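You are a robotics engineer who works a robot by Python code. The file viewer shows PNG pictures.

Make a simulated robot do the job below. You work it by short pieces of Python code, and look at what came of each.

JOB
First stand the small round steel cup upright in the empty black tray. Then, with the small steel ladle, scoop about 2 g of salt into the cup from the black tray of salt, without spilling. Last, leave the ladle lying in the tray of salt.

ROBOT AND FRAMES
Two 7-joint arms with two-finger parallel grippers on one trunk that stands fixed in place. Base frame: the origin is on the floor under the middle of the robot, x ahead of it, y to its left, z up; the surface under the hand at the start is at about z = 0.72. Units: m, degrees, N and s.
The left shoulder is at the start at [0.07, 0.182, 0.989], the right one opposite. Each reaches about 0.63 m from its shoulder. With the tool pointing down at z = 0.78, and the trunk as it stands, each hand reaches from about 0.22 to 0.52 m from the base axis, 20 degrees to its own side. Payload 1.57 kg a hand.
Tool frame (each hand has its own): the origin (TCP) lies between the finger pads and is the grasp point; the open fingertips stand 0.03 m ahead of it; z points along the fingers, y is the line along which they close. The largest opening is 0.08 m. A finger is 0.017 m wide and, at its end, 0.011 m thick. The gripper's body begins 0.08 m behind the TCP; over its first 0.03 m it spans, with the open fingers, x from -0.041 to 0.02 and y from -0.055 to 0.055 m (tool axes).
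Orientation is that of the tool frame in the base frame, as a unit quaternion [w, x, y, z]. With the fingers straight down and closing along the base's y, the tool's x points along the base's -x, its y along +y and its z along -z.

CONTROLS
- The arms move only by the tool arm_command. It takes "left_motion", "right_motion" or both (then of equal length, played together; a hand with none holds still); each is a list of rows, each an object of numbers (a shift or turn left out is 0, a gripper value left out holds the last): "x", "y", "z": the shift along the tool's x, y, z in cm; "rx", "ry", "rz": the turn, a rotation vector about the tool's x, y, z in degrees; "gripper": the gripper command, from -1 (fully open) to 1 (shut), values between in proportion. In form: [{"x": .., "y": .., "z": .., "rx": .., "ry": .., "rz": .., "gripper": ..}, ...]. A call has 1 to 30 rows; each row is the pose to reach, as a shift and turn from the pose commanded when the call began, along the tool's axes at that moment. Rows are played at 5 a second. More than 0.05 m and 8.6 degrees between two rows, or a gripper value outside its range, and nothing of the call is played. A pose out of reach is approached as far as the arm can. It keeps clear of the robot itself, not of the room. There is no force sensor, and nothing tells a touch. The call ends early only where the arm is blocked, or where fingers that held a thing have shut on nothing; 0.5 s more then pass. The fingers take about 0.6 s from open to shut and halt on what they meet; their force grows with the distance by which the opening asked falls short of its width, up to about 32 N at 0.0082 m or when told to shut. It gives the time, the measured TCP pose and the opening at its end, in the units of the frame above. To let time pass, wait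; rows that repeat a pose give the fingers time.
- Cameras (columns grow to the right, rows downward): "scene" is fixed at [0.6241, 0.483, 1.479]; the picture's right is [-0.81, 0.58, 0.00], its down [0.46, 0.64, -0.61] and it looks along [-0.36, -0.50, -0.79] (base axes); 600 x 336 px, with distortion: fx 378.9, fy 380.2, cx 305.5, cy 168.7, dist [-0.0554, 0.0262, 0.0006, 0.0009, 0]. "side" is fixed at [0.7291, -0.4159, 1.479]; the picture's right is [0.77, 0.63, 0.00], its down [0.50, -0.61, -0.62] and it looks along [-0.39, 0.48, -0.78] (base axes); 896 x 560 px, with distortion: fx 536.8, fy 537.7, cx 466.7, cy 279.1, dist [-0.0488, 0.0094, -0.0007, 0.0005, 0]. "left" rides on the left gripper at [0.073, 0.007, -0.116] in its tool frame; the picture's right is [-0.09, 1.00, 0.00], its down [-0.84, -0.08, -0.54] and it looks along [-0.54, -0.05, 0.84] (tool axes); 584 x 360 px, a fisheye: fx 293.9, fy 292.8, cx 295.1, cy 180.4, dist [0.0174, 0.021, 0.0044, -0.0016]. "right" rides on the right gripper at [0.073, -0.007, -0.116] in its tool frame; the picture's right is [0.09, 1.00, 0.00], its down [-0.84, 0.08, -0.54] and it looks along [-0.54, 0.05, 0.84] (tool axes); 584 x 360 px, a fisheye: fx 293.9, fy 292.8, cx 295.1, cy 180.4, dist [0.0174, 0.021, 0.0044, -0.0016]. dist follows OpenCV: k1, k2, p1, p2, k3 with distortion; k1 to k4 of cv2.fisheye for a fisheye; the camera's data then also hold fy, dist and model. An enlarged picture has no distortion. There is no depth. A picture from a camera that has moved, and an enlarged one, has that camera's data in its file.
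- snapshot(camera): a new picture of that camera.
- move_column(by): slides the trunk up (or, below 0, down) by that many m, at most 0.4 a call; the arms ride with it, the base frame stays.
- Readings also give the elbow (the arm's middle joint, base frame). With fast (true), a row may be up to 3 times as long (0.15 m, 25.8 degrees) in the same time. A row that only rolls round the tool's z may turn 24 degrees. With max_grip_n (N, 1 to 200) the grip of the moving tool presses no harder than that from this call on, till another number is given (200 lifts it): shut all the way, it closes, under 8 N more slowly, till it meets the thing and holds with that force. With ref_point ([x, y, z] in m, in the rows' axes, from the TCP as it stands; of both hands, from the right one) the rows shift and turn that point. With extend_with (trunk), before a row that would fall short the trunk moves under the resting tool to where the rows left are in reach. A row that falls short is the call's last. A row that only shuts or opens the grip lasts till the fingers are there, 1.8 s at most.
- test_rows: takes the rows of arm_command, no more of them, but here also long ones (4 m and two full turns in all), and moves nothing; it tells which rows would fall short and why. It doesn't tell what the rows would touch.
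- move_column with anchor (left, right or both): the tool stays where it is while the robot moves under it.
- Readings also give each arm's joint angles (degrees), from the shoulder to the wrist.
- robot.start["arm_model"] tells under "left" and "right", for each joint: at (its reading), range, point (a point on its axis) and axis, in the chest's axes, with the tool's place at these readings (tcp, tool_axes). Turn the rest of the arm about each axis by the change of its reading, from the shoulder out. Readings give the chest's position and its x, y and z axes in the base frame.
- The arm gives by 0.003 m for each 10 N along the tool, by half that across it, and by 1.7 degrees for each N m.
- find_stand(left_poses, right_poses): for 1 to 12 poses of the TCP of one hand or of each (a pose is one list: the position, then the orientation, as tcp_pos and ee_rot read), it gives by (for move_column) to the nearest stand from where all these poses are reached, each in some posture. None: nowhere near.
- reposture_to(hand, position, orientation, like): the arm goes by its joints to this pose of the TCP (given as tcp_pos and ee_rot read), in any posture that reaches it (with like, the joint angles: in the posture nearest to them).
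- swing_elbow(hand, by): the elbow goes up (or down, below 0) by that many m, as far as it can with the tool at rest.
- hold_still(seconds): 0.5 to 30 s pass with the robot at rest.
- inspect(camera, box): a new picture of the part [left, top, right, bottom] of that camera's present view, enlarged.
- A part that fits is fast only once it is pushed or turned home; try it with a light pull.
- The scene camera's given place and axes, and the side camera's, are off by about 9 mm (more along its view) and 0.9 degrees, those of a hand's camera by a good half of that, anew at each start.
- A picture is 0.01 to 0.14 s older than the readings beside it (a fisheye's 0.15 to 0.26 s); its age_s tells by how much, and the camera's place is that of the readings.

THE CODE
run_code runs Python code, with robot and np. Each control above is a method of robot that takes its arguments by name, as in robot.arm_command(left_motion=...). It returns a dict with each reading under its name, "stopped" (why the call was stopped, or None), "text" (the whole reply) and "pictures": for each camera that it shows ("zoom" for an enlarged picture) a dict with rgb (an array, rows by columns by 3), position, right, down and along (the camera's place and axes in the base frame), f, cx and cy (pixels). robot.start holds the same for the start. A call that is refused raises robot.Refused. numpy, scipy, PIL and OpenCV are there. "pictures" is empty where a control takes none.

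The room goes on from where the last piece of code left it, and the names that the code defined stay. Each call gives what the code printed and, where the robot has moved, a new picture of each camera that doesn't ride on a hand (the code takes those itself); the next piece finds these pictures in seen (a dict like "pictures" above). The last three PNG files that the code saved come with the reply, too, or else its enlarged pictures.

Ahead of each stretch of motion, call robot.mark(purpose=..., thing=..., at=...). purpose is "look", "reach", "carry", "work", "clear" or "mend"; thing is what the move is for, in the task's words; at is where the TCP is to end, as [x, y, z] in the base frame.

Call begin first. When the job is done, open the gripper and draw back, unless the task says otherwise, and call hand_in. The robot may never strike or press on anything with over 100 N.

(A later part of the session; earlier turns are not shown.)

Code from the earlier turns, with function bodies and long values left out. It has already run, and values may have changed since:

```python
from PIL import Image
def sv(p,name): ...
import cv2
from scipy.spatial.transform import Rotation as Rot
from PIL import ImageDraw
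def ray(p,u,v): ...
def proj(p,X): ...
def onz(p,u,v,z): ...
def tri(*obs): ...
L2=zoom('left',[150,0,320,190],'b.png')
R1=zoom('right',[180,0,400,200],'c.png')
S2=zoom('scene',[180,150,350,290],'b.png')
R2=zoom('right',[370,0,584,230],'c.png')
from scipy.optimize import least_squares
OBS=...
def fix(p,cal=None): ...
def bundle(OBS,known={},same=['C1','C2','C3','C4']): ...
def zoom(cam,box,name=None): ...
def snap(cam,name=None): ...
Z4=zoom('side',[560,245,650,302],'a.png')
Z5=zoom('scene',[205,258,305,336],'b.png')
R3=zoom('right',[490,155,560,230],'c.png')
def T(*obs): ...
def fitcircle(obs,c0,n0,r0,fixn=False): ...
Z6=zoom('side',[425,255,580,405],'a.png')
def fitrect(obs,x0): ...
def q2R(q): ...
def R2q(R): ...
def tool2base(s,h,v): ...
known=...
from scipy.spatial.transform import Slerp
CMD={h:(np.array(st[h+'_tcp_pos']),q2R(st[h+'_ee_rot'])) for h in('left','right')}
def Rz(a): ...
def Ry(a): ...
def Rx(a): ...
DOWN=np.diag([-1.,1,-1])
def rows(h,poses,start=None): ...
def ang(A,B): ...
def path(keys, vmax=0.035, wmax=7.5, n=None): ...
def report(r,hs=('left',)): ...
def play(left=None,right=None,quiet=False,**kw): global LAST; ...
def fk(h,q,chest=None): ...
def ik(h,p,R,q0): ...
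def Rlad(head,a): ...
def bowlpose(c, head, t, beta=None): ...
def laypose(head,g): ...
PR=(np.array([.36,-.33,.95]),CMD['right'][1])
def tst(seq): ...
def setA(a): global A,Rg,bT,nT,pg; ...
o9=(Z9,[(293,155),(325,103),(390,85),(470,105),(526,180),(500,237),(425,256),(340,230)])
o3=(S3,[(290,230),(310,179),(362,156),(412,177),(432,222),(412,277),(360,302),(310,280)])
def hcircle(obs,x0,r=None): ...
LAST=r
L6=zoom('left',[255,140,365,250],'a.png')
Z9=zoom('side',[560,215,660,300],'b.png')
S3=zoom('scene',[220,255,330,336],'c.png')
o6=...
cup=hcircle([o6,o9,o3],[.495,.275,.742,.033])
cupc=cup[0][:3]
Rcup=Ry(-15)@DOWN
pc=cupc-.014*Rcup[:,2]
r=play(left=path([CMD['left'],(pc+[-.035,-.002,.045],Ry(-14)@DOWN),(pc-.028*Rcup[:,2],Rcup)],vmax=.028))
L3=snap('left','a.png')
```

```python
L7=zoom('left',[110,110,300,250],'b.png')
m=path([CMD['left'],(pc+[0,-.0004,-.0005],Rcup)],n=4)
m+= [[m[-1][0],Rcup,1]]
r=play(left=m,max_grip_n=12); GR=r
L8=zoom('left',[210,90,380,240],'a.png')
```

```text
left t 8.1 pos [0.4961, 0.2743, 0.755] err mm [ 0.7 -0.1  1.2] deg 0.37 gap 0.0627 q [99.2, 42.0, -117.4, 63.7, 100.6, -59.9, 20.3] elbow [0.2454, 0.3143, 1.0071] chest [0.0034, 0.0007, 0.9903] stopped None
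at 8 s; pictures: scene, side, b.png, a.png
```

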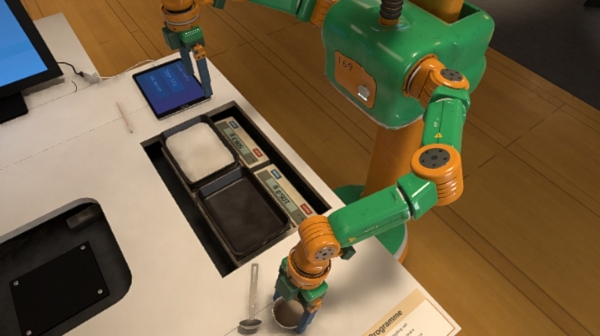

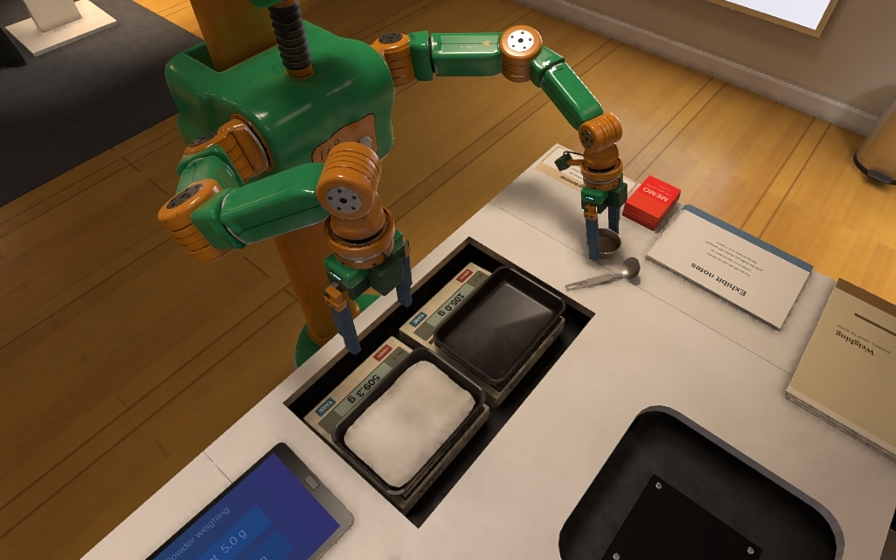

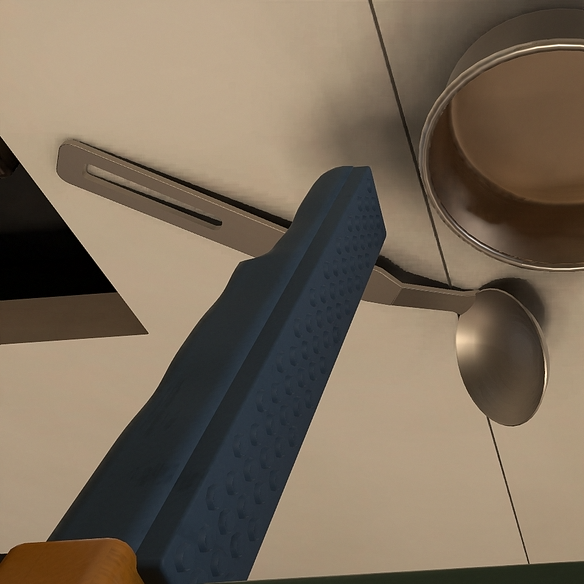

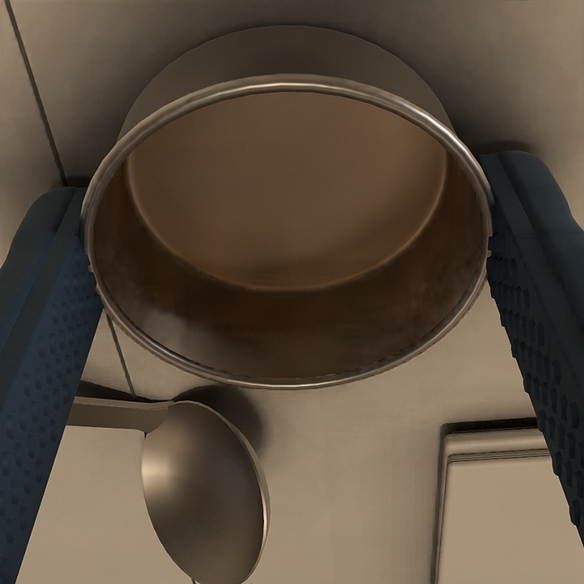

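```python
p0=CMD['left'][0].copy()
dxy=np.array([.452,.006,0])-np.r_[cupc[:2],0]
robot.mark(purpose='carry',thing='small round steel cup',at=(p0+dxy+[0,0,-.025]).tolist())
m=path([CMD['left'],(p0+[-.004,-.012,.035],Rcup),(p0+dxy*.5+[0,0,.05],Rcup),(p0+dxy*.96+[0,0,.03],Rcup),(p0+dxy+[0,0,-.007],Rcup)],vmax=.028)
r=play(left=m)
L9=zoom('left',[130,0,460,300],'a.png')
R4=zoom('right',[350,0,540,190],'b.png')
Z10=zoom('side',[425,255,580,405],'c.png')
```

```text
left t 11.9 pos [0.45, 0.0035, 0.7463] err mm [ 1.6 -2.1 -0.5] deg 0.39 gap 0.0627 q [101.0, 0.4, -118.8, 70.6, 95.6, -61.5, 70.1] elbow [0.2873, 0.1644, 1.0193] chest [0.0033, -0.0017, 0.99] stopped None
at 12 s; pictures: scene, side, a.png, b.png, c.png
```

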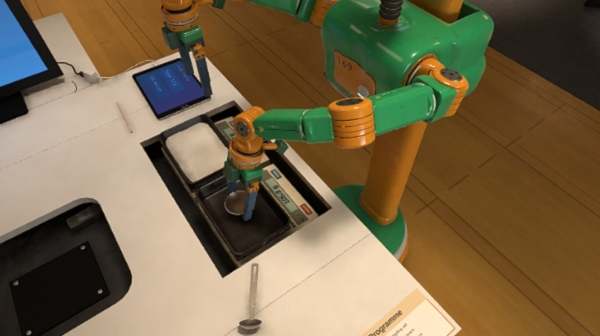

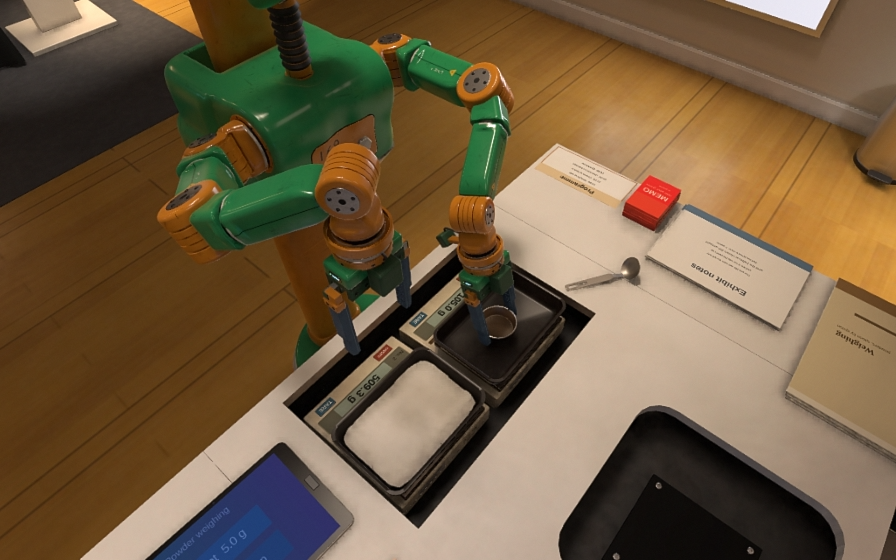

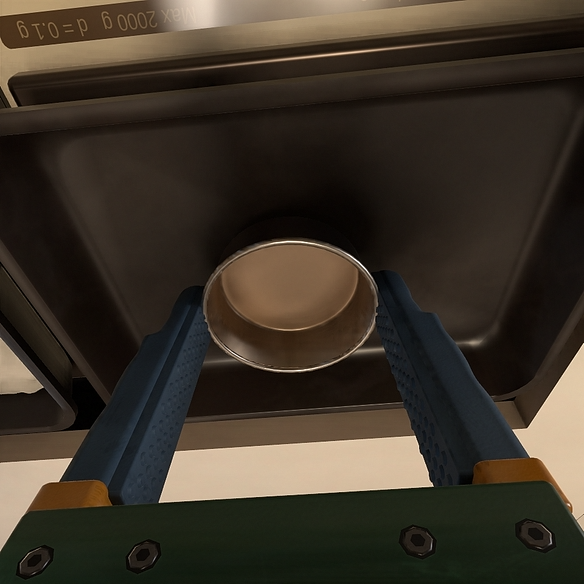

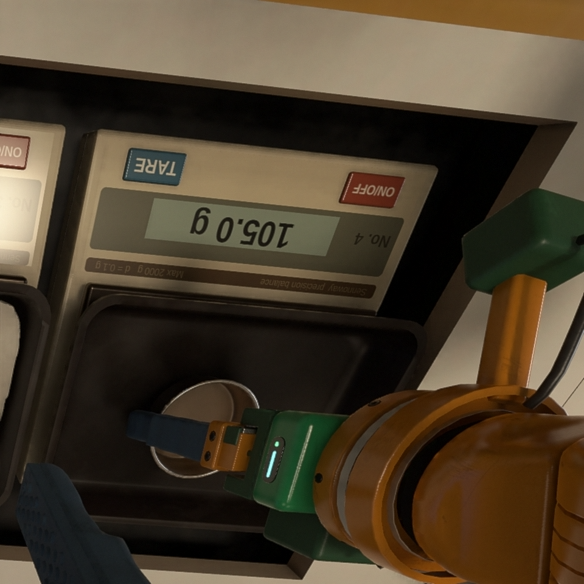

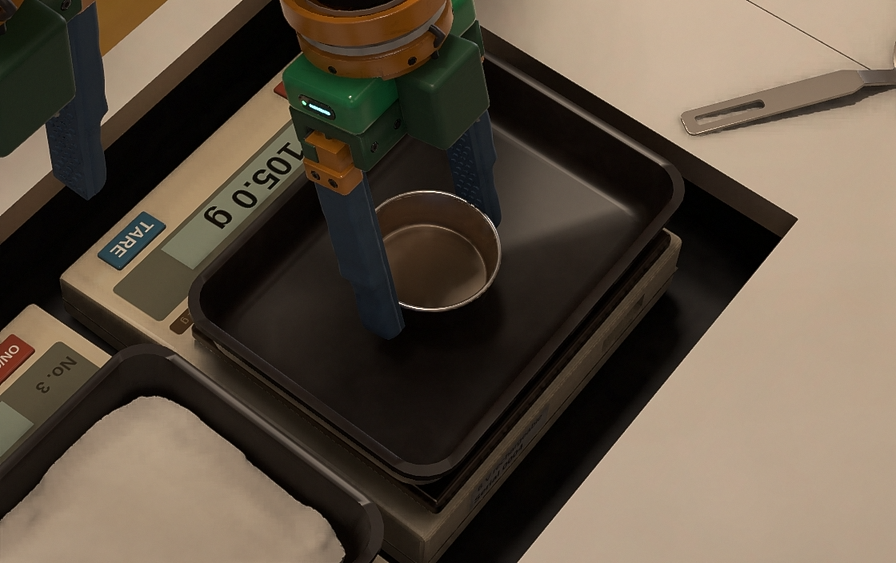

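```python
print('pan',T((L9,14,82),(R4,91,287),(L2,146,301),(R2,36,272),(R1,534,216)))
print('floor',fitrect([(Z6,dict(p=[(480,117),(615,204)],n=[(430,122),(300,255)])),
(L2,dict(p=[(440,350),(447,450)],f=[(420,471),(330,479)])),
(S2,dict(m=[(170,106),(235,70)],n=[(262,76),(335,165)])),
(L9,dict(f=[(440,346),(380,348)],p=[(540,225),(510,290)],m=[(95,240),(130,320)])),
(R2,dict(f=[(100,422),(175,426)],p=[(235,330),(200,410)]))],[.46,0,.06,.09,.68,0]))
print('empty',fitrect([(Z6,dict(n=[(197,272),(425,52)],p=[(470,43),(675,167)],f=[(680,203),(450,471)],m=[(200,326),(400,474)])),
(L2,dict(n=[(140,312),(420,287)],p=[(459,320),(468,480)],f=[(440,505),(310,515)],m=[(111,345),(165,500)])),
(L9,dict(n=[(30,107),(550,51)],f=[(300,411),(480,402)])),
(S2,dict(m=[(143,92),(240,40)],n=[(262,42),(357,158)],p=[(355,182),(250,247)],f=[(226,243),(139,106)]))],[.46,0,.07,.1,.71,0]))
def bright(p,name,g=.5): Image.fromarray((255*(p['rgb']/255.)**g).astype('uint8')).save(name)
Z11=zoom('side',[465,355,530,405]); bright(Z11,'a.png')
S4=zoom('scene',[205,180,295,275]); bright(S4,'b.png')
L10=zoom('left',[80,0,340,170]); bright(L10,'c.png')
```

```text
pan (array([ 0.3824, -0.0763,  0.6904]), [0.000667665741424678, 0.0009637359143290779, 0.0009949912839676137, 0.0011245360646052918, 0.0006571347312332156])
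floor (array([0.4518, 0.0148, 0.0543, 0.0866, 0.7045, 0.0106]), np.float64(2.2206655430830953))
empty (array([ 0.4515,  0.0143,  0.0719,  0.1037,  0.7266, -0.0025]), np.float64(1.3733744465061772))
at 12 s; pictures: a.png, b.png, c.png
```

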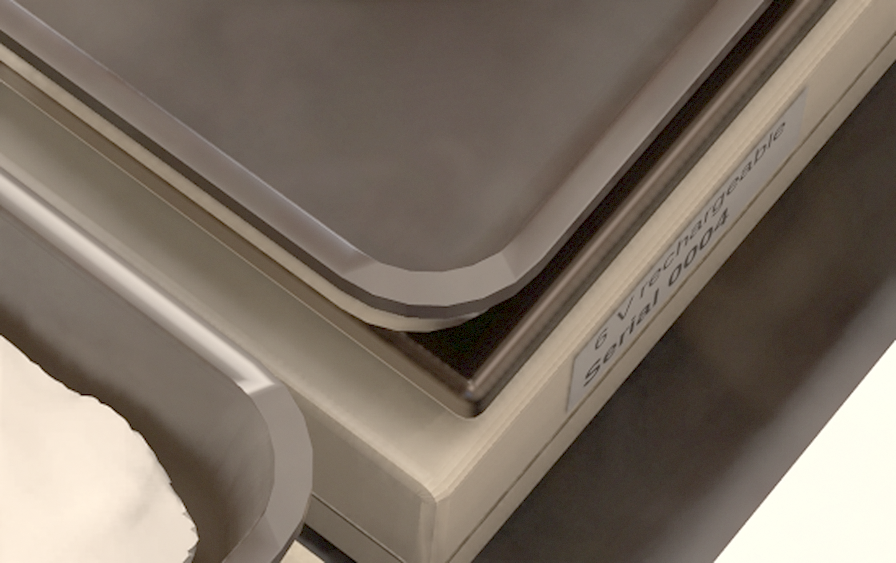

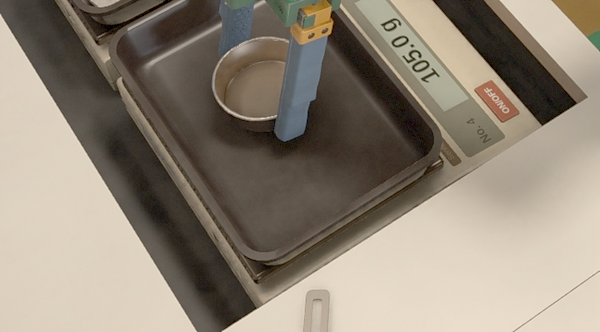

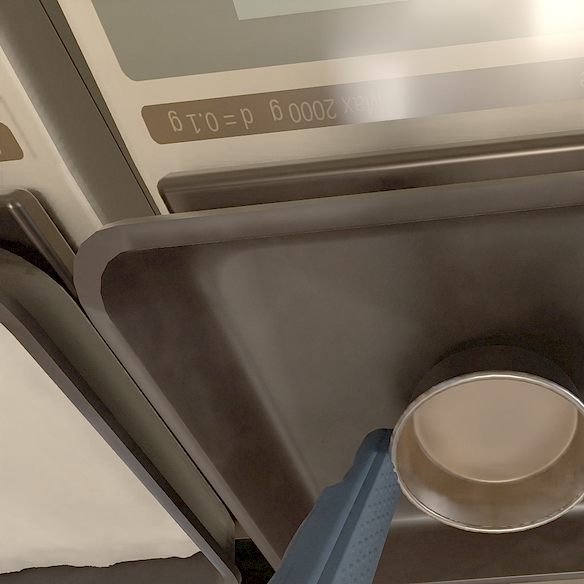

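```python
DISP={'cup':np.array([.345,.0145,.680]),'salt':np.array([.346,-.209,.680])}
def disp(cams=('right','side','scene'),name='d.png'):
    out=[]
    for cam in cams:
        s=fix(snap(cam)); H,W=s['rgb'].shape[:2]; row=[]
        for k,c in DISP.items():
            Q=c+np.array([[.022,.06,.003],[.022,-.06,.003],[-.022,-.06,-.003],[-.022,.06,-.003]])
            uv=proj(s,Q); b=[max(0,uv[:,0].min()-4),max(0,uv[:,1].min()-4),min(W,uv[:,0].max()+4),min(H,uv[:,1].max()+4)]
            try:
                z=fix(zoom(cam,b)); M=cv2.getPerspectiveTransform(proj(z,Q).astype('f4'),np.array([[0,0],[300,0],[300,110],[0,110]],'f4'))
                im=cv2.warpPerspective(z['rgb'],M,(300,110))
            except Exception as e: im=np.zeros((110,300,3),'uint8')
            im=np.ascontiguousarray(im); cv2.putText(im,cam+' '+k,(2,12),0,.45,(255,255,0)); row.append(im)
        out.append(np.hstack(row))
    out=np.vstack(out)
    if name: Image.fromarray(out).save(name)
    return out
r=play(left=path([CMD['left'],(CMD['left'][0]+[0,0,-.014],Rcup)],n=4))
disp()
```

```text
left t 13.0 pos [0.4488, 0.0036, 0.7351] err mm [ 0.4 -2.   2.3] deg 0.37 gap 0.0627 q [99.1, -0.1, -119.5, 69.9, 94.3, -60.2, 70.7] elbow [0.2867, 0.1588, 1.0121] chest [0.0028, -0.0017, 0.99] stopped None
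at 13 s; pictures: scene, side, d.png
```

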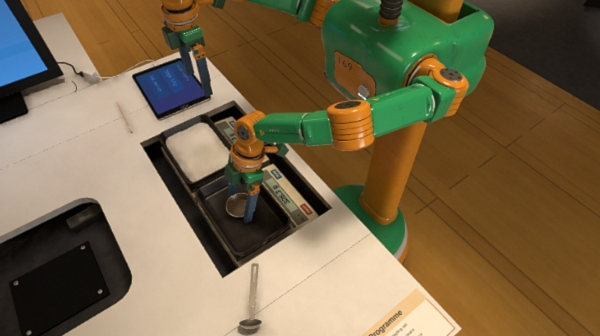

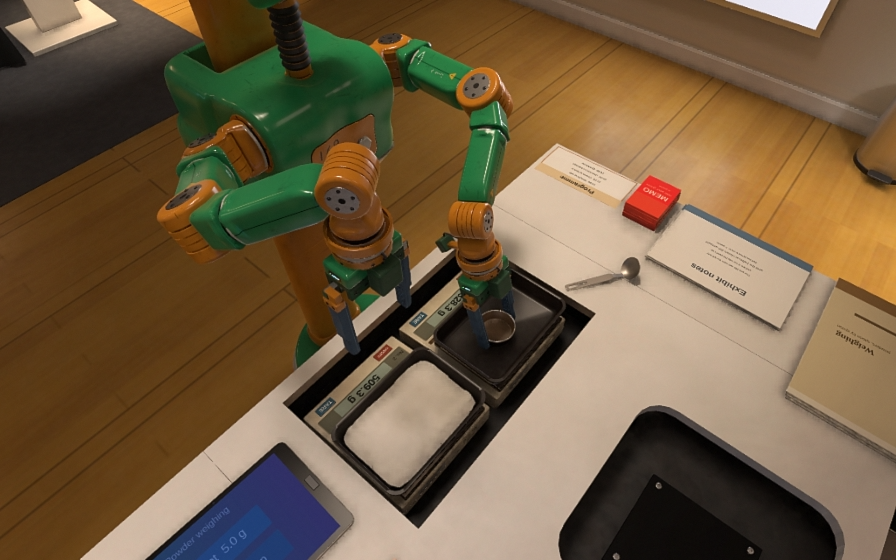

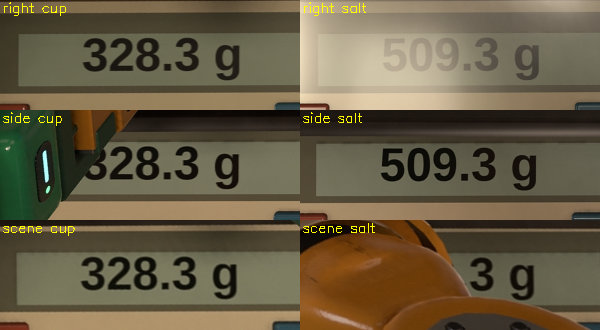

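```python
OBS['bend']=[o for o in OBS['bend']]+[(L7,398,296)]
OBS['C2'].append((L7,149,333))
OBS['Hend']+= [(Z4,60,426),(Z5,302,23),(R3,103,140),(L7,58,160)]
OBS['slot0']=[(Z4,87,417),(Z5,301.5,34),(R3,114,153),(L7,85,168)]
OBS['slot1']=[(Z4,266,370),(Z5,297,100),(R3,169,215),(L7,222,226)]
OBS['T4'].append((R4,154,167)); OBS['O4'].append((R4,372.5,189))
CAL,P=bundle(OBS,known)
u=P['bend']-P['Hend']; print('heading',np.degrees(np.arctan2(u[1],u[0])),np.linalg.norm(u),u)
def fitcircle(obs,c0,n0,r0):
    def res(x):
        n=np.array([x[4],x[5],x[6]]); n=n/np.linalg.norm(n); r=[np.linalg.norm(x[4:])-1]
        for p,uv in obs:
            q=fix(p)
            for w in uv:
                o,d=ray(q,*w); X=o+d*((x[:3]-o)@n)/(d@n); e=(X-x[:3]); rr=np.linalg.norm(e); t=np.cross(n,e/rr); m=np.cross(d,t); m/=np.linalg.norm(m)
                r.append((rr-x[3])*abs(m@e/rr)*1000)
        return r
    s=least_squares(res,np.r_[c0,r0,n0]); return s.x[:3],s.x[4:]/np.linalg.norm(s.x[4:]),s.x[3],np.sqrt(np.mean(s.fun**2))
bowl=fitcircle([(Z4,[(716,118),(760,130),(790,168),(798,210),(790,255),(770,295),(735,328),(690,341),(655,333),(608,245),(617,195),(645,152),(680,126)]),
(Z5,[(233,276),(245,264),(305,258),(322,262),(329,270),(320,280),(300,286),(275,288),(250,286)]),
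(L7,[(456,345),(468,388),(490,417),(510,426),(535,410),(545,370),(532,320),(505,293)]),
(R3,[(234,375),(290,321),(330,318),(370,329),(405,355),(418,390),(408,420),(375,442),(335,448),(290,441),(250,413)])],[.5697,.249,.738],[-.48,-.67,.56],.021)
print(bowl,np.degrees(np.arccos(bowl[1][2])),np.degrees(np.arctan2(-bowl[1][1],-bowl[1][0])))
# belly sphere
def bres(x):
    c=bowl[0]+x[0]*bowl[1]; R=np.hypot(x[0],bowl[2]); r=[]
    for p,w in[(Z5,(280,302)),(Z5,(255,298)),(Z5,(305,296)),(S3,(200,303.5)),(L7,(549,360))]:
        o,d=ray(fix(p),*w); r.append((np.linalg.norm(np.cross(c-o,d))-R)*1000)
    return r
s=least_squares(bres,[.01]); print(s.x,np.hypot(s.x[0],bowl[2]),s.fun)
print('width',np.linalg.norm(onz(fix(S3),197,160,.7265)-onz(fix(S3),226,162,.7265)))
```

```text
cost 95.03277991584145 183
scene [0.0043 0.0015 0.0208] [0.4229 0.4144 0.2399]
side [-0.0052 -0.0029 -0.0113] [-0.1814  0.3837 -0.6934]
left [ 0.0001  0.0027 -0.0055] [-0.7212  0.4885 -0.2944]
right [ 0.0017 -0.0008  0.0048] [-0.2608  0.1965  0.4035]
C1 [0.2854 0.135  0.7205] [0.0007 0.0007 0.0008] [[-0.2, -1.1], [-0.3, 1.4], [-1.2, -1.3], [1.5, -0.6]]
C2 [0.5721 0.1361 0.7208] [0.0007 0.0006 0.0008] [[0.2, 0.1], [-0.2, -0.8], [0.0, 1.0], [-0.7, 0.5], [-1.3, 0.7], [-0.1, -1.9], [0.2, 0.6], [-0.4, 0.1]]
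C3 [ 0.2873 -0.3208  0.7204] [0.0011 0.0011 0.0009] [[-0.5, -0.9], [-0.9, 0.4]]
C4 [ 0.5724 -0.3206  0.7205] [0.001  0.001  0.0008] [[-0.2, 0.4], [0.5, 0.7]]
T4 [ 0.3202 -0.0518  0.6762] [0.0007 0.0006 0.0011] [[0.7, 0.5], [0.6, 0.4], [0.5, 0.0], [-0.7, -0.1], [0.0, -1.0], [0.3, -0.4]]
O4 [0.3196 0.0808 0.6767] [0.0007 0.0007 0.0011] [[-0.0, -0.9], [0.2, 0.3], [0.2, -0.1], [0.2, -0.7], [-0.6, 0.3]]
T3 [ 0.3207 -0.2751  0.6755] [0.0009 0.0009 0.0016] [[0.2, 0.0], [-0.3, 0.3], [1.0, -0.2]]
O3 [ 0.3205 -0.1428  0.6765] [0.0008 0.0007 0.0015] [[0.3, 0.3], [0.1, -0.2], [-0.2, -0.2]]
Hend [0.5014 0.148  0.7221] [0.0006 0.0005 0.0007] [[-0.1, 1.2], [-0.3, 0.2], [-0.5, -0.0], [-0.1, 0.4], [-0.7, -0.5], [0.2, 0.3], [0.3, 0.9], [0.4, -0.2]]
slot [0.5143 0.1668 0.724 ] [0.0007 0.0006 0.0009] [[0.2, 0.0], [-0.3, -0.3], [0.1, -0.3]]
cup [0.4083 0.2686 0.7404] [0.0007 0.0006 0.0009] [[-1.2, -2.1], [1.6, -0.4], [0.7, 1.3], [-3.2, 0.5]]
Lp [0.3548 0.1756 1.0117] [0.0005 0.0005 0.0005] [[-1.0, 0.4], [-0.1, 0.5]]
Lm [0.3549 0.0925 1.0117] [0.0005 0.0005 0.0006] [[0.9, 0.8], [0.1, 0.4]]
Rp [ 0.4106 -0.1584  0.9186] [0.0005 0.0005 0.0006] [[0.2, -0.5], [-0.9, -0.3]]
Rm [ 0.41   -0.2406  0.919 ] [0.0006 0.0005 0.0007] [[0.7, -0.0]]
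bend [0.5533 0.2221 0.7295] [0.0007 0.0005 0.0007] [[-0.0, 0.0], [-0.4, -0.9], [-0.2, -1.2], [-2.6, 0.0], [3.0, 0.8], [-0.2, 0.2], [-0.9, -1.0], [3.6, 0.3], [-4.1, -0.0]]
slot0 [0.5045 0.153  0.7223] [0.0006 0.0005 0.0007] [[1.6, 0.0], [0.6, 0.2], [-0.2, -1.8], [-1.2, 0.2]]
slot1 [0.5244 0.1812 0.7248] [0.0007 0.0005 0.0007] [[0.1, 1.0], [-0.3, 0.0], [1.6, 2.6], [-0.8, -2.5]]
heading 54.98714101411932 0.09081402288759009 [0.0519 0.0741 0.0074]
(array([0.5724, 0.2502, 0.7398]), array([-0.4793, -0.6833,  0.5509]), np.float64(0.020908130250313916), np.float64(0.23502177508347483)) 56.57215072533773 54.95350564398481
[0.0129] 0.024583078117639875 [-0.2688  0.2205  0.1573 -0.2054  0.3759]
width 0.014216985381546737
at 13 s; pictures: none, as the robot has not moved
```

```python
A=43
Rg=Rlad(55,A)
uh=np.array([np.cos(np.radians(55)),np.sin(np.radians(55)),0])
Hend=np.array([.5003,.1476,.7216]); ZT=.720
corner=np.r_[(Hend+.066*uh)[:2],ZT+.0012]
pg=corner-Rg@np.array([-.008,0,.03])
pre=pg-.02*Rg[:,2]+[0,0,.012]
p0=CMD['left'][0].copy()
m1=[[p0,Rcup,-1]]
m2=path([(p0,Rcup),(p0+[-.004,0,.04],Rcup),((p0+pre)/2+[-.015,0,.055],Slerp([0,1],Rot.from_matrix([Rcup,Rg]))(.55).as_matrix()),(pre,Rg)],vmax=.025,wmax=8.2)
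for i,w in enumerate(m2): w[2]=float(np.clip(-1+(i-5)/8,-1,0))
t=robot.test_rows(left_motion=rows('left',m1+m2))['text']; print(len(m2),t)
if 'every row' in t:
    robot.mark(purpose='clear',thing='small round steel cup',at=(p0+[-.004,0,.04]).tolist())
    play(left=m1)
    robot.mark(purpose='reach',thing='small steel ladle',at=pg.tolist())
    play(left=m2)
    L11=snap('left','a.png'); L12=zoom('left',[215,60,375,220],'b.png'); disp()
```

```text
20 every row is in reach
left t 14.4 pos [0.4486, 0.0052, 0.7336] err mm [ 0.2 -0.4  0.8] deg 0.39 gap 0.0795 q [99.0, 0.2, -119.6, 70.1, 94.1, -60.1, 70.6] elbow [0.2879, 0.1606, 1.012] chest [0.0032, -0.0016, 0.99] stopped None
left t 18.8 pos [0.5222, 0.178, 0.7777] err mm [ 0.2 -0.5  2.5] deg 0.3 gap 0.0397 q [97.6, 4.5, -125.6, 57.9, 73.5, -78.7, -65.8] elbow [0.2874, 0.1795, 1.0044] chest [0.003, -0.0011, 0.9894] stopped None
at 19 s; pictures: scene, side, a.png, b.png, d.png
```

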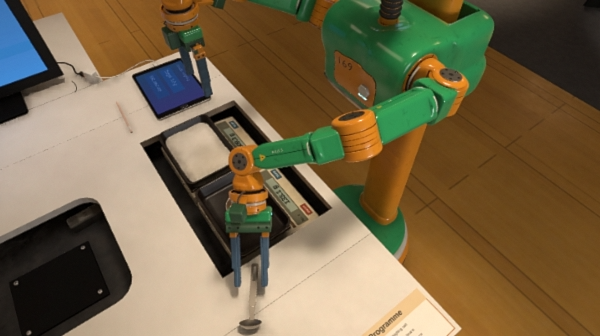

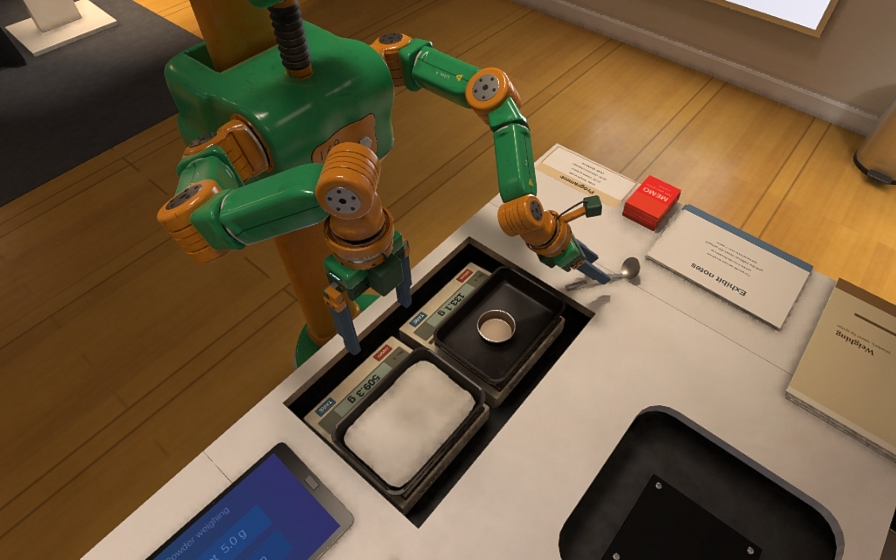

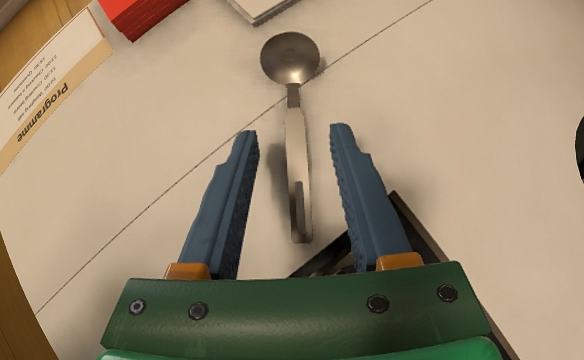

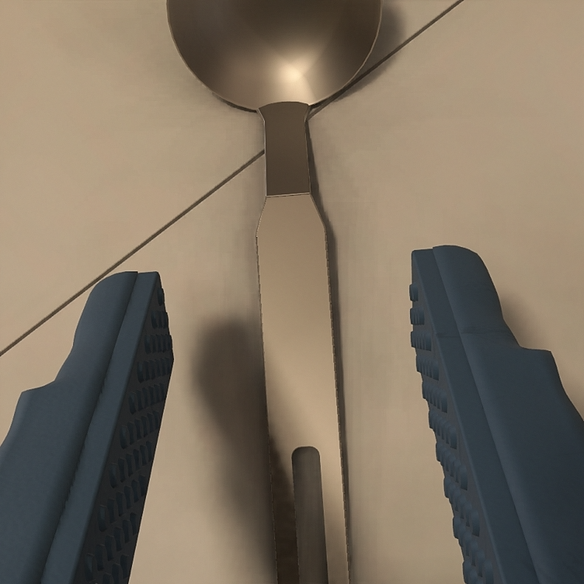

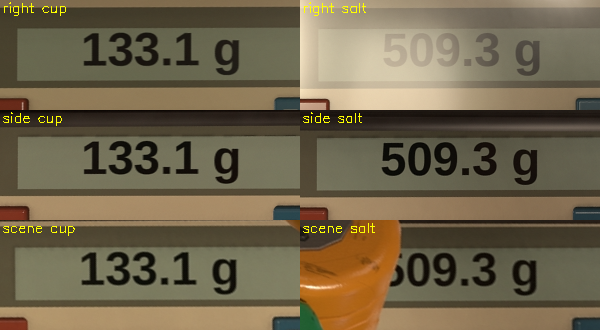

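```python
def over(p,pts,name,cal=None):
    im=Image.fromarray(p['rgb']); d=ImageDraw.Draw(im)
    for u,v in proj(fix(p,cal),np.array(pts)): d.ellipse([u-2,v-2,u+2,v+2],outline='red')
    im.save(name)
g=LAST['left_finger_gap']/2
tips=[tool2base(LAST,'left',[sx*.008,sy*g,.03]) for sx in(-1,1) for sy in(-1,1)]
Z12=zoom('side',[560,245,650,305]); S5=zoom('scene',[205,260,305,336])
pts=tips+[P['bend'],P['Hend'],P['slot1'],P['C2']]
over(Z12,pts,'a.png'); over(S5,pts,'b.png'); over(L12,pts,'c.png'); print(np.array(tips))
print(T((L12,289,195),(Z4,522,301)),T((L12,305,447),(Z4,266,370)))
```

```text
[[0.5145 0.2013 0.7503]
 [0.547  0.1786 0.7504]
 [0.5211 0.2109 0.7612]
 [0.5536 0.1882 0.7614]]
(array([0.5535, 0.2207, 0.731 ]), [0.00014102325415730612, 0.0001410232541571629]) (array([0.5247, 0.1799, 0.7266]), [0.00010419699920033145, 0.0001041969992003168])
at 19 s; pictures: a.png, b.png, c.png
```

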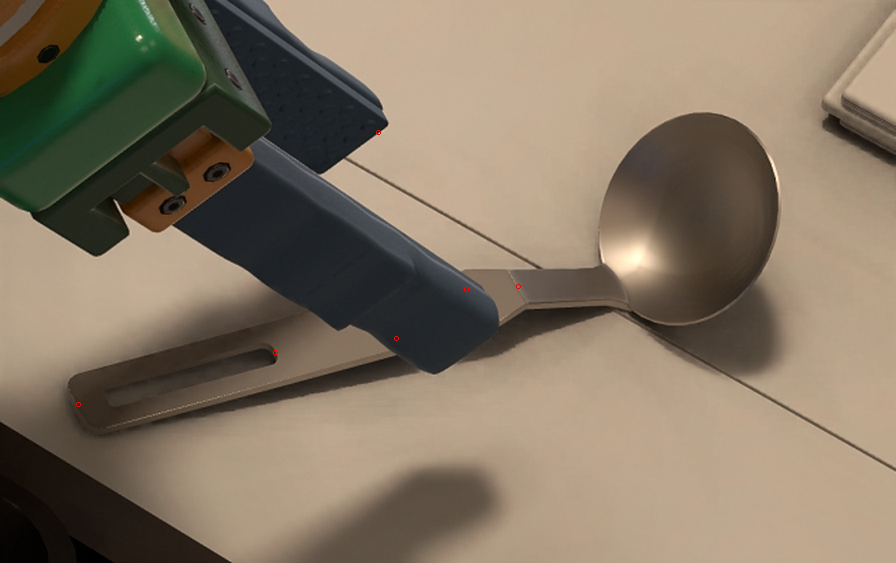

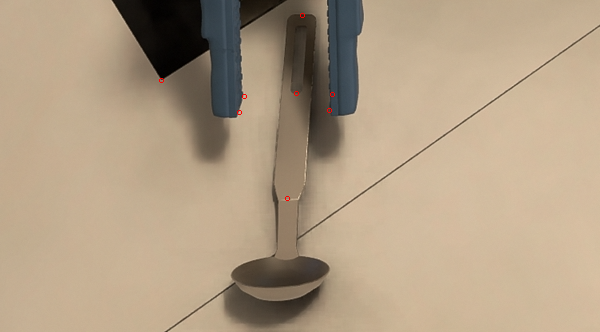

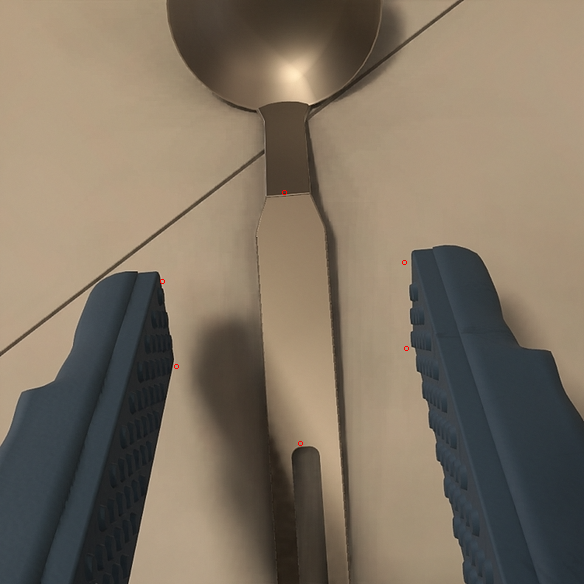

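```python
print(T((Z12,388,124),(S5,237,117),(L12,158,272)),T((Z12,518,287),(S5,287.5,199),(L12,289,195)))
tgt=pg+[0.0004,0.0002,-.0012]
r=play(left=[[w[0],w[1],gq] for w,gq in zip(path([CMD['left'],(tgt,Rg)],n=5),[.05,.1,.2,.25,.25])])
low=tool2base(r,'left',[-.008,0,.03]); print(low)
if low[2]<.7232:
    r=play(left=[[tgt,Rg,1]],max_grip_n=20); GR=r
L13=zoom('left',[205,0,385,200],'a.png'); Z13=zoom('side',[560,245,650,305],'b.png')
```

```text
(array([0.5347, 0.1994, 0.781 ]), [0.008197216031472068, 0.022537849421730552, 0.015494474519967022]) (array([0.5535, 0.2218, 0.7293]), [0.0003282044397384565, 0.00033113446479630536, 0.0005761378726663784])
left t 20.4 pos [0.5308, 0.1913, 0.7485] err mm [0.6 1.4 1.1] deg 0.06 gap 0.0315 q [91.4, 3.3, -126.4, 49.2, 71.7, -74.3, -68.9] elbow [0.289, 0.1772, 0.9812] chest [0.003, -0.0011, 0.9895] stopped None
[0.5392 0.2033 0.7211]
left t 21.5 pos [0.5308, 0.1917, 0.7487] err mm [0.6 1.8 1.3] deg 0.21 gap 0.0133 q [91.5, 3.5, -126.3, 49.5, 71.5, -74.3, -68.7] elbow [0.289, 0.1772, 0.9812] chest [0.0029, -0.0012, 0.9895] stopped None
at 21 s; pictures: scene, side, a.png, b.png
```

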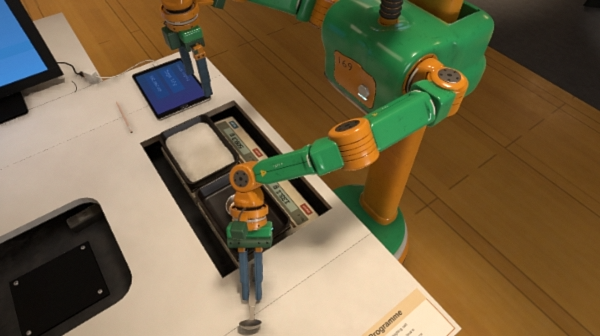

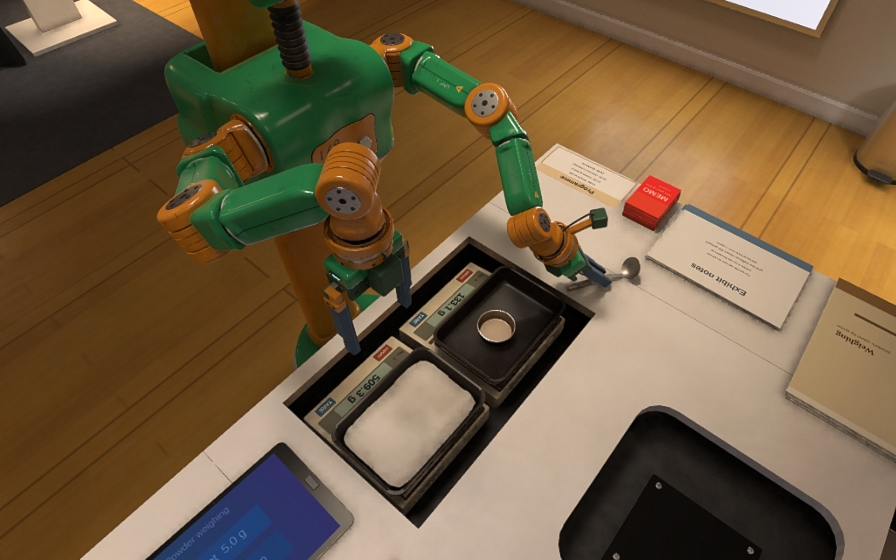

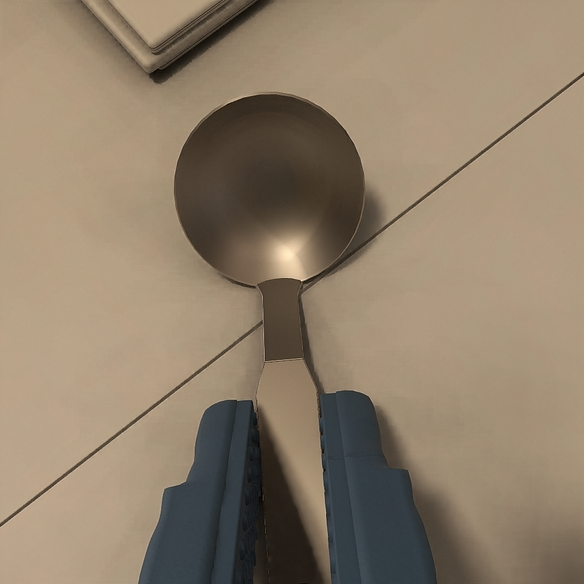

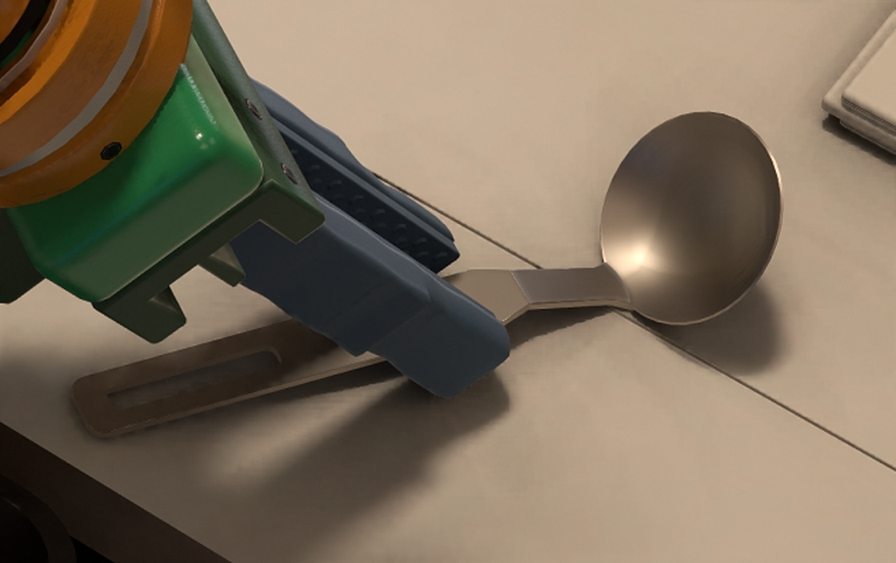

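```python
bowl=fitcircle([(L13,[(174,190),(195,128),(265,92),(330,114),(365,180),(345,248),(315,276),(230,277),(195,247)]),
(Z13,[(708,111),(750,125),(775,160),(783,200),(775,245),(755,283),(720,314),(680,325),(645,317),(601,230),(611,185),(638,143),(672,119)])],bowl[0],bowl[1],.021); print(bowl)
Rm=q2R(GR['left_ee_rot']); pm=np.array(GR['left_tcp_pos'])
bT=Rm.T@(bowl[0]-pm); nT=Rm.T@bowl[1]; eT=Rm.T@(P['Hend']-pm); print(bT,nT,eT)
R5=zoom('right',[190,30,380,180]); Z7=zoom('side',[320,340,500,520]); S6=zoom('scene',[150,108,250,192])
def ortho(p,z,x0=.37,x1=.53,y0=-.325,y1=-.10,s=.0005):
    X,Y=np.meshgrid(np.arange(x0,x1,s),np.arange(y0,y1,s),indexing='ij')
    uv=proj(fix(p),np.stack([X.ravel(),Y.ravel(),np.full(X.size,z)],1)).astype('f4')
    return cv2.remap(p['rgb'],uv[:,0].reshape(X.shape),uv[:,1].reshape(X.shape),cv2.INTER_LINEAR)
def hp(im):
    g=im.astype('f4').mean(2); return cv2.GaussianBlur(g,(0,0),2)-cv2.GaussianBlur(g,(0,0),8)
for z in np.arange(.704,.724,.002):
    a,b,c=[hp(ortho(p,z))[65:265,65:385].ravel() for p in(R5,Z7,S6)]
    print(round(z,3),np.corrcoef([a,b,c])[[0,0,1],[1,2,2]])
Image.fromarray(np.vstack([np.hstack([ortho(p,.712),np.repeat(np.clip(128+hp(ortho(p,.712))*30,0,255).astype('uint8')[...,None],3,2)]) for p in(R5,Z7,S6)])).save('a.png')
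```

```text
(array([0.5722, 0.2514, 0.7376]), array([-0.4979, -0.6603,  0.5622]), np.float64(0.021313858281499794), np.float64(0.2856898692274814))
[ 0.0457 -0.0003  0.0576] [-0.2223 -0.0289 -0.9745] [-0.0567  0.0008 -0.0164]
0.704 [0.1077 0.2168 0.2364]
0.706 [0.1522 0.2009 0.2565]
0.708 [0.2543 0.2664 0.3072]
0.71 [0.4054 0.4273 0.395 ]
0.712 [0.5623 0.5961 0.5383]
0.714 [0.663  0.6715 0.6714]
0.716 [0.6588 0.5992 0.6439]
0.718 [0.5351 0.4496 0.4642]
0.72 [0.3512 0.3736 0.3264]
0.722 [0.1965 0.3644 0.2314]
0.724 [0.1228 0.2062 0.1591]
at 21 s; pictures: a.png
```

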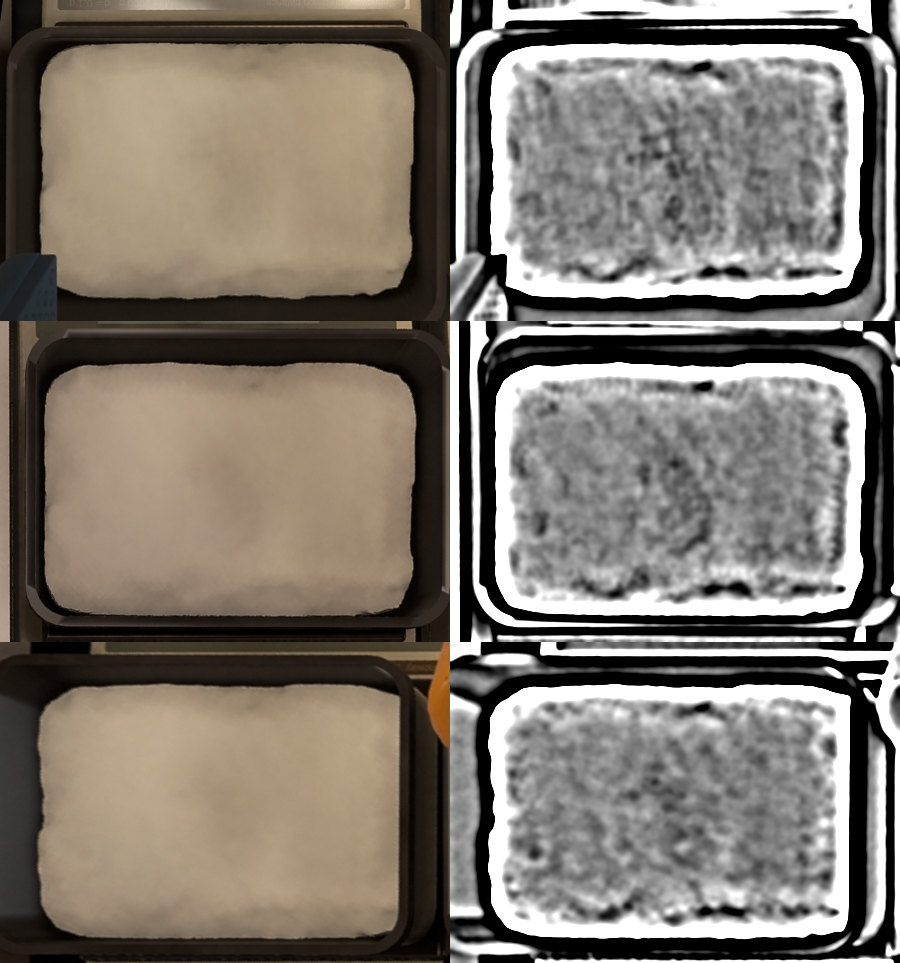

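```python
nT=np.array([-.228,-.005,-.9737]); nT/=np.linalg.norm(nT); bT=np.array([.046,-.0003,.057])
BETA=13.2
def Rb(head,t): return Rz(head)@Rx(-t)@Rlad(0,-BETA)
def bowlpose(c,head,t): R=Rb(head,t); return [np.array(c)-R@bT,R,None]
def bnow(): return (CMD['left'][0]+CMD['left'][1]@bT,CMD['left'][1])
def bpath(keys,**kw): return [[p-R@bT,R,None] for p,R,_ in path([bnow()]+[(np.array(p,float),R) for p,R in keys],**kw)]
def binfo(r=None):
    r=r or LAST; R=q2R(r['left_ee_rot']); c=tool2base(r,'left',bT); n=R@nT; d=np.array([0,0,-1.])+n*n[2]; d/=np.linalg.norm(d)
    print('bowl',c,'tilt',round(np.degrees(np.arccos(n[2])),1),'lip',c+.021*d); return c,n
b0=bnow()[0]
m=bpath([(b0+[-.006,-.012,.035],Rg),([.515,.07,.79],Slerp([0,1],Rot.from_matrix([Rg,Rb(25,50)]))(.5).as_matrix()),([.467,-.16,.775],Rb(26,49)),([.464,-.212,.745],Rb(25,50))],vmax=.032)
mr=path([CMD['right'],PR],n=9); mr+=[mr[-1]]*(len(m)-len(mr))
ahead=[bowlpose([.458,-.195,.723],25,50),bowlpose([.446,-.168,.723],25,45),bowlpose([.44,-.155,.725],25,22),bowlpose([.44,-.155,.75],25,22)]
t=robot.test_rows(left_motion=rows('left',m+ahead),right_motion=rows('right',mr+[mr[-1]]*4))['text']; print(len(m),t)
if 'every row' in t:
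    robot.mark(purpose='carry',thing='small steel ladle',at=m[-1][0].tolist())
    play(left=m,right=mr); binfo()
    L14=zoom('left',[205,0,385,200],'a.png'); Z14=zoom('side',[350,340,490,460],'b.png'); disp()
```

```text
18 every row is in reach
left t 26.0 pos [0.415, -0.1808, 0.7891] err mm [ 1.1 -1.   1.4] deg 0.14 gap 0.0132 q [76.5, -1.2, -87.8, 62.9, 99.1, -38.2, -108.3] elbow [0.2812, 0.1544, 0.939] chest [0.0024, -0.0017, 0.9914] stopped None
right t 26.0 pos [0.3572, -0.3286, 0.9498] err mm [-2.8  1.4 -0.2] deg 0.11 gap 0.08 q [132.0, 57.9, -107.4, 73.6, -74.1, 113.9, -164.4] elbow [0.1744, -0.3561, 1.0736] chest [0.0024, -0.0017, 0.9914] stopped None
bowl [ 0.4652 -0.213   0.7465] tilt 50.4 lip [ 0.4595 -0.2008  0.7304]
at 26 s; pictures: scene, side, a.png, b.png, d.png
```

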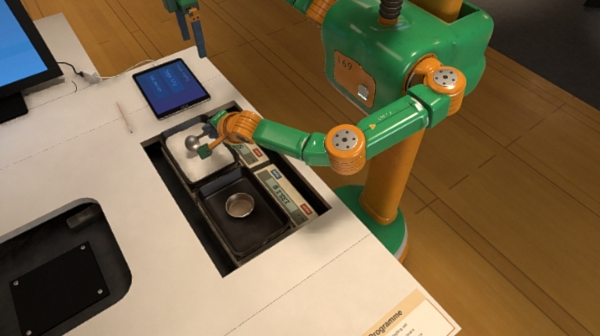

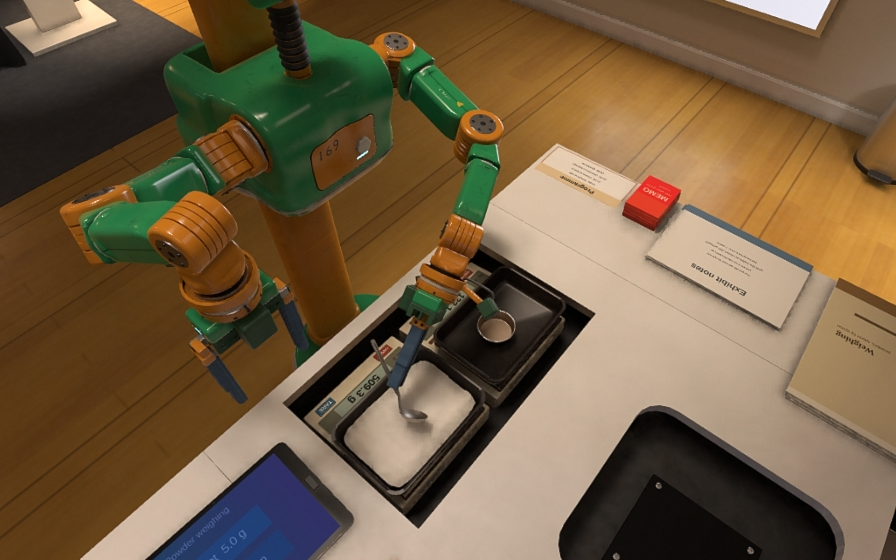

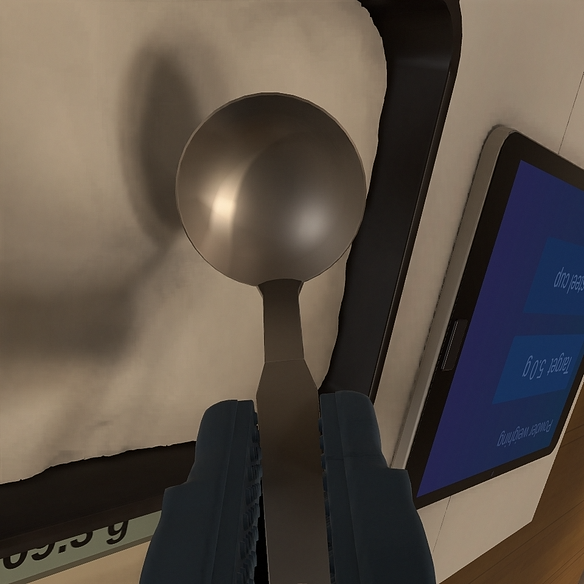

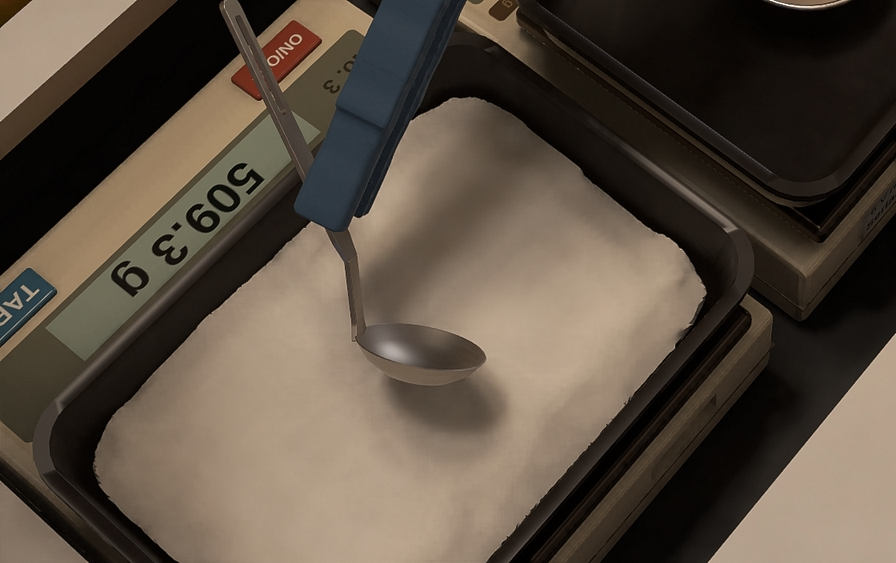

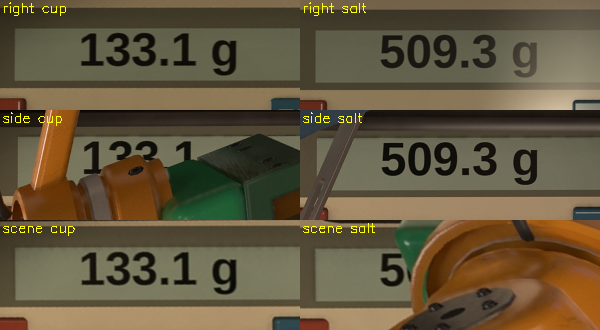

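```python
s=fix(snap('right')); c=proj(s,[.45,-.19,.72])[0]
R6=zoom('right',[c[0]-80,c[1]-70,c[0]+80,c[1]+70],'b.png'); L15=zoom('left',[90,0,340,220]); S7=zoom('scene',[150,108,250,192],'c.png')
print(T((L14,163,141),(Z14,447,396)))
Image.fromarray(np.vstack([np.hstack([ortho(p,z,.39,.52,-.26,-.12) for p in(R6,Z14,L15)]) for z in(.714,.718,.722)])).save('a.png')
```

```text
(array([ 0.471 , -0.2092,  0.7134]), [0.00038463961628773665, 0.00038463961628766634])
at 26 s; pictures: b.png, c.png, a.png
```

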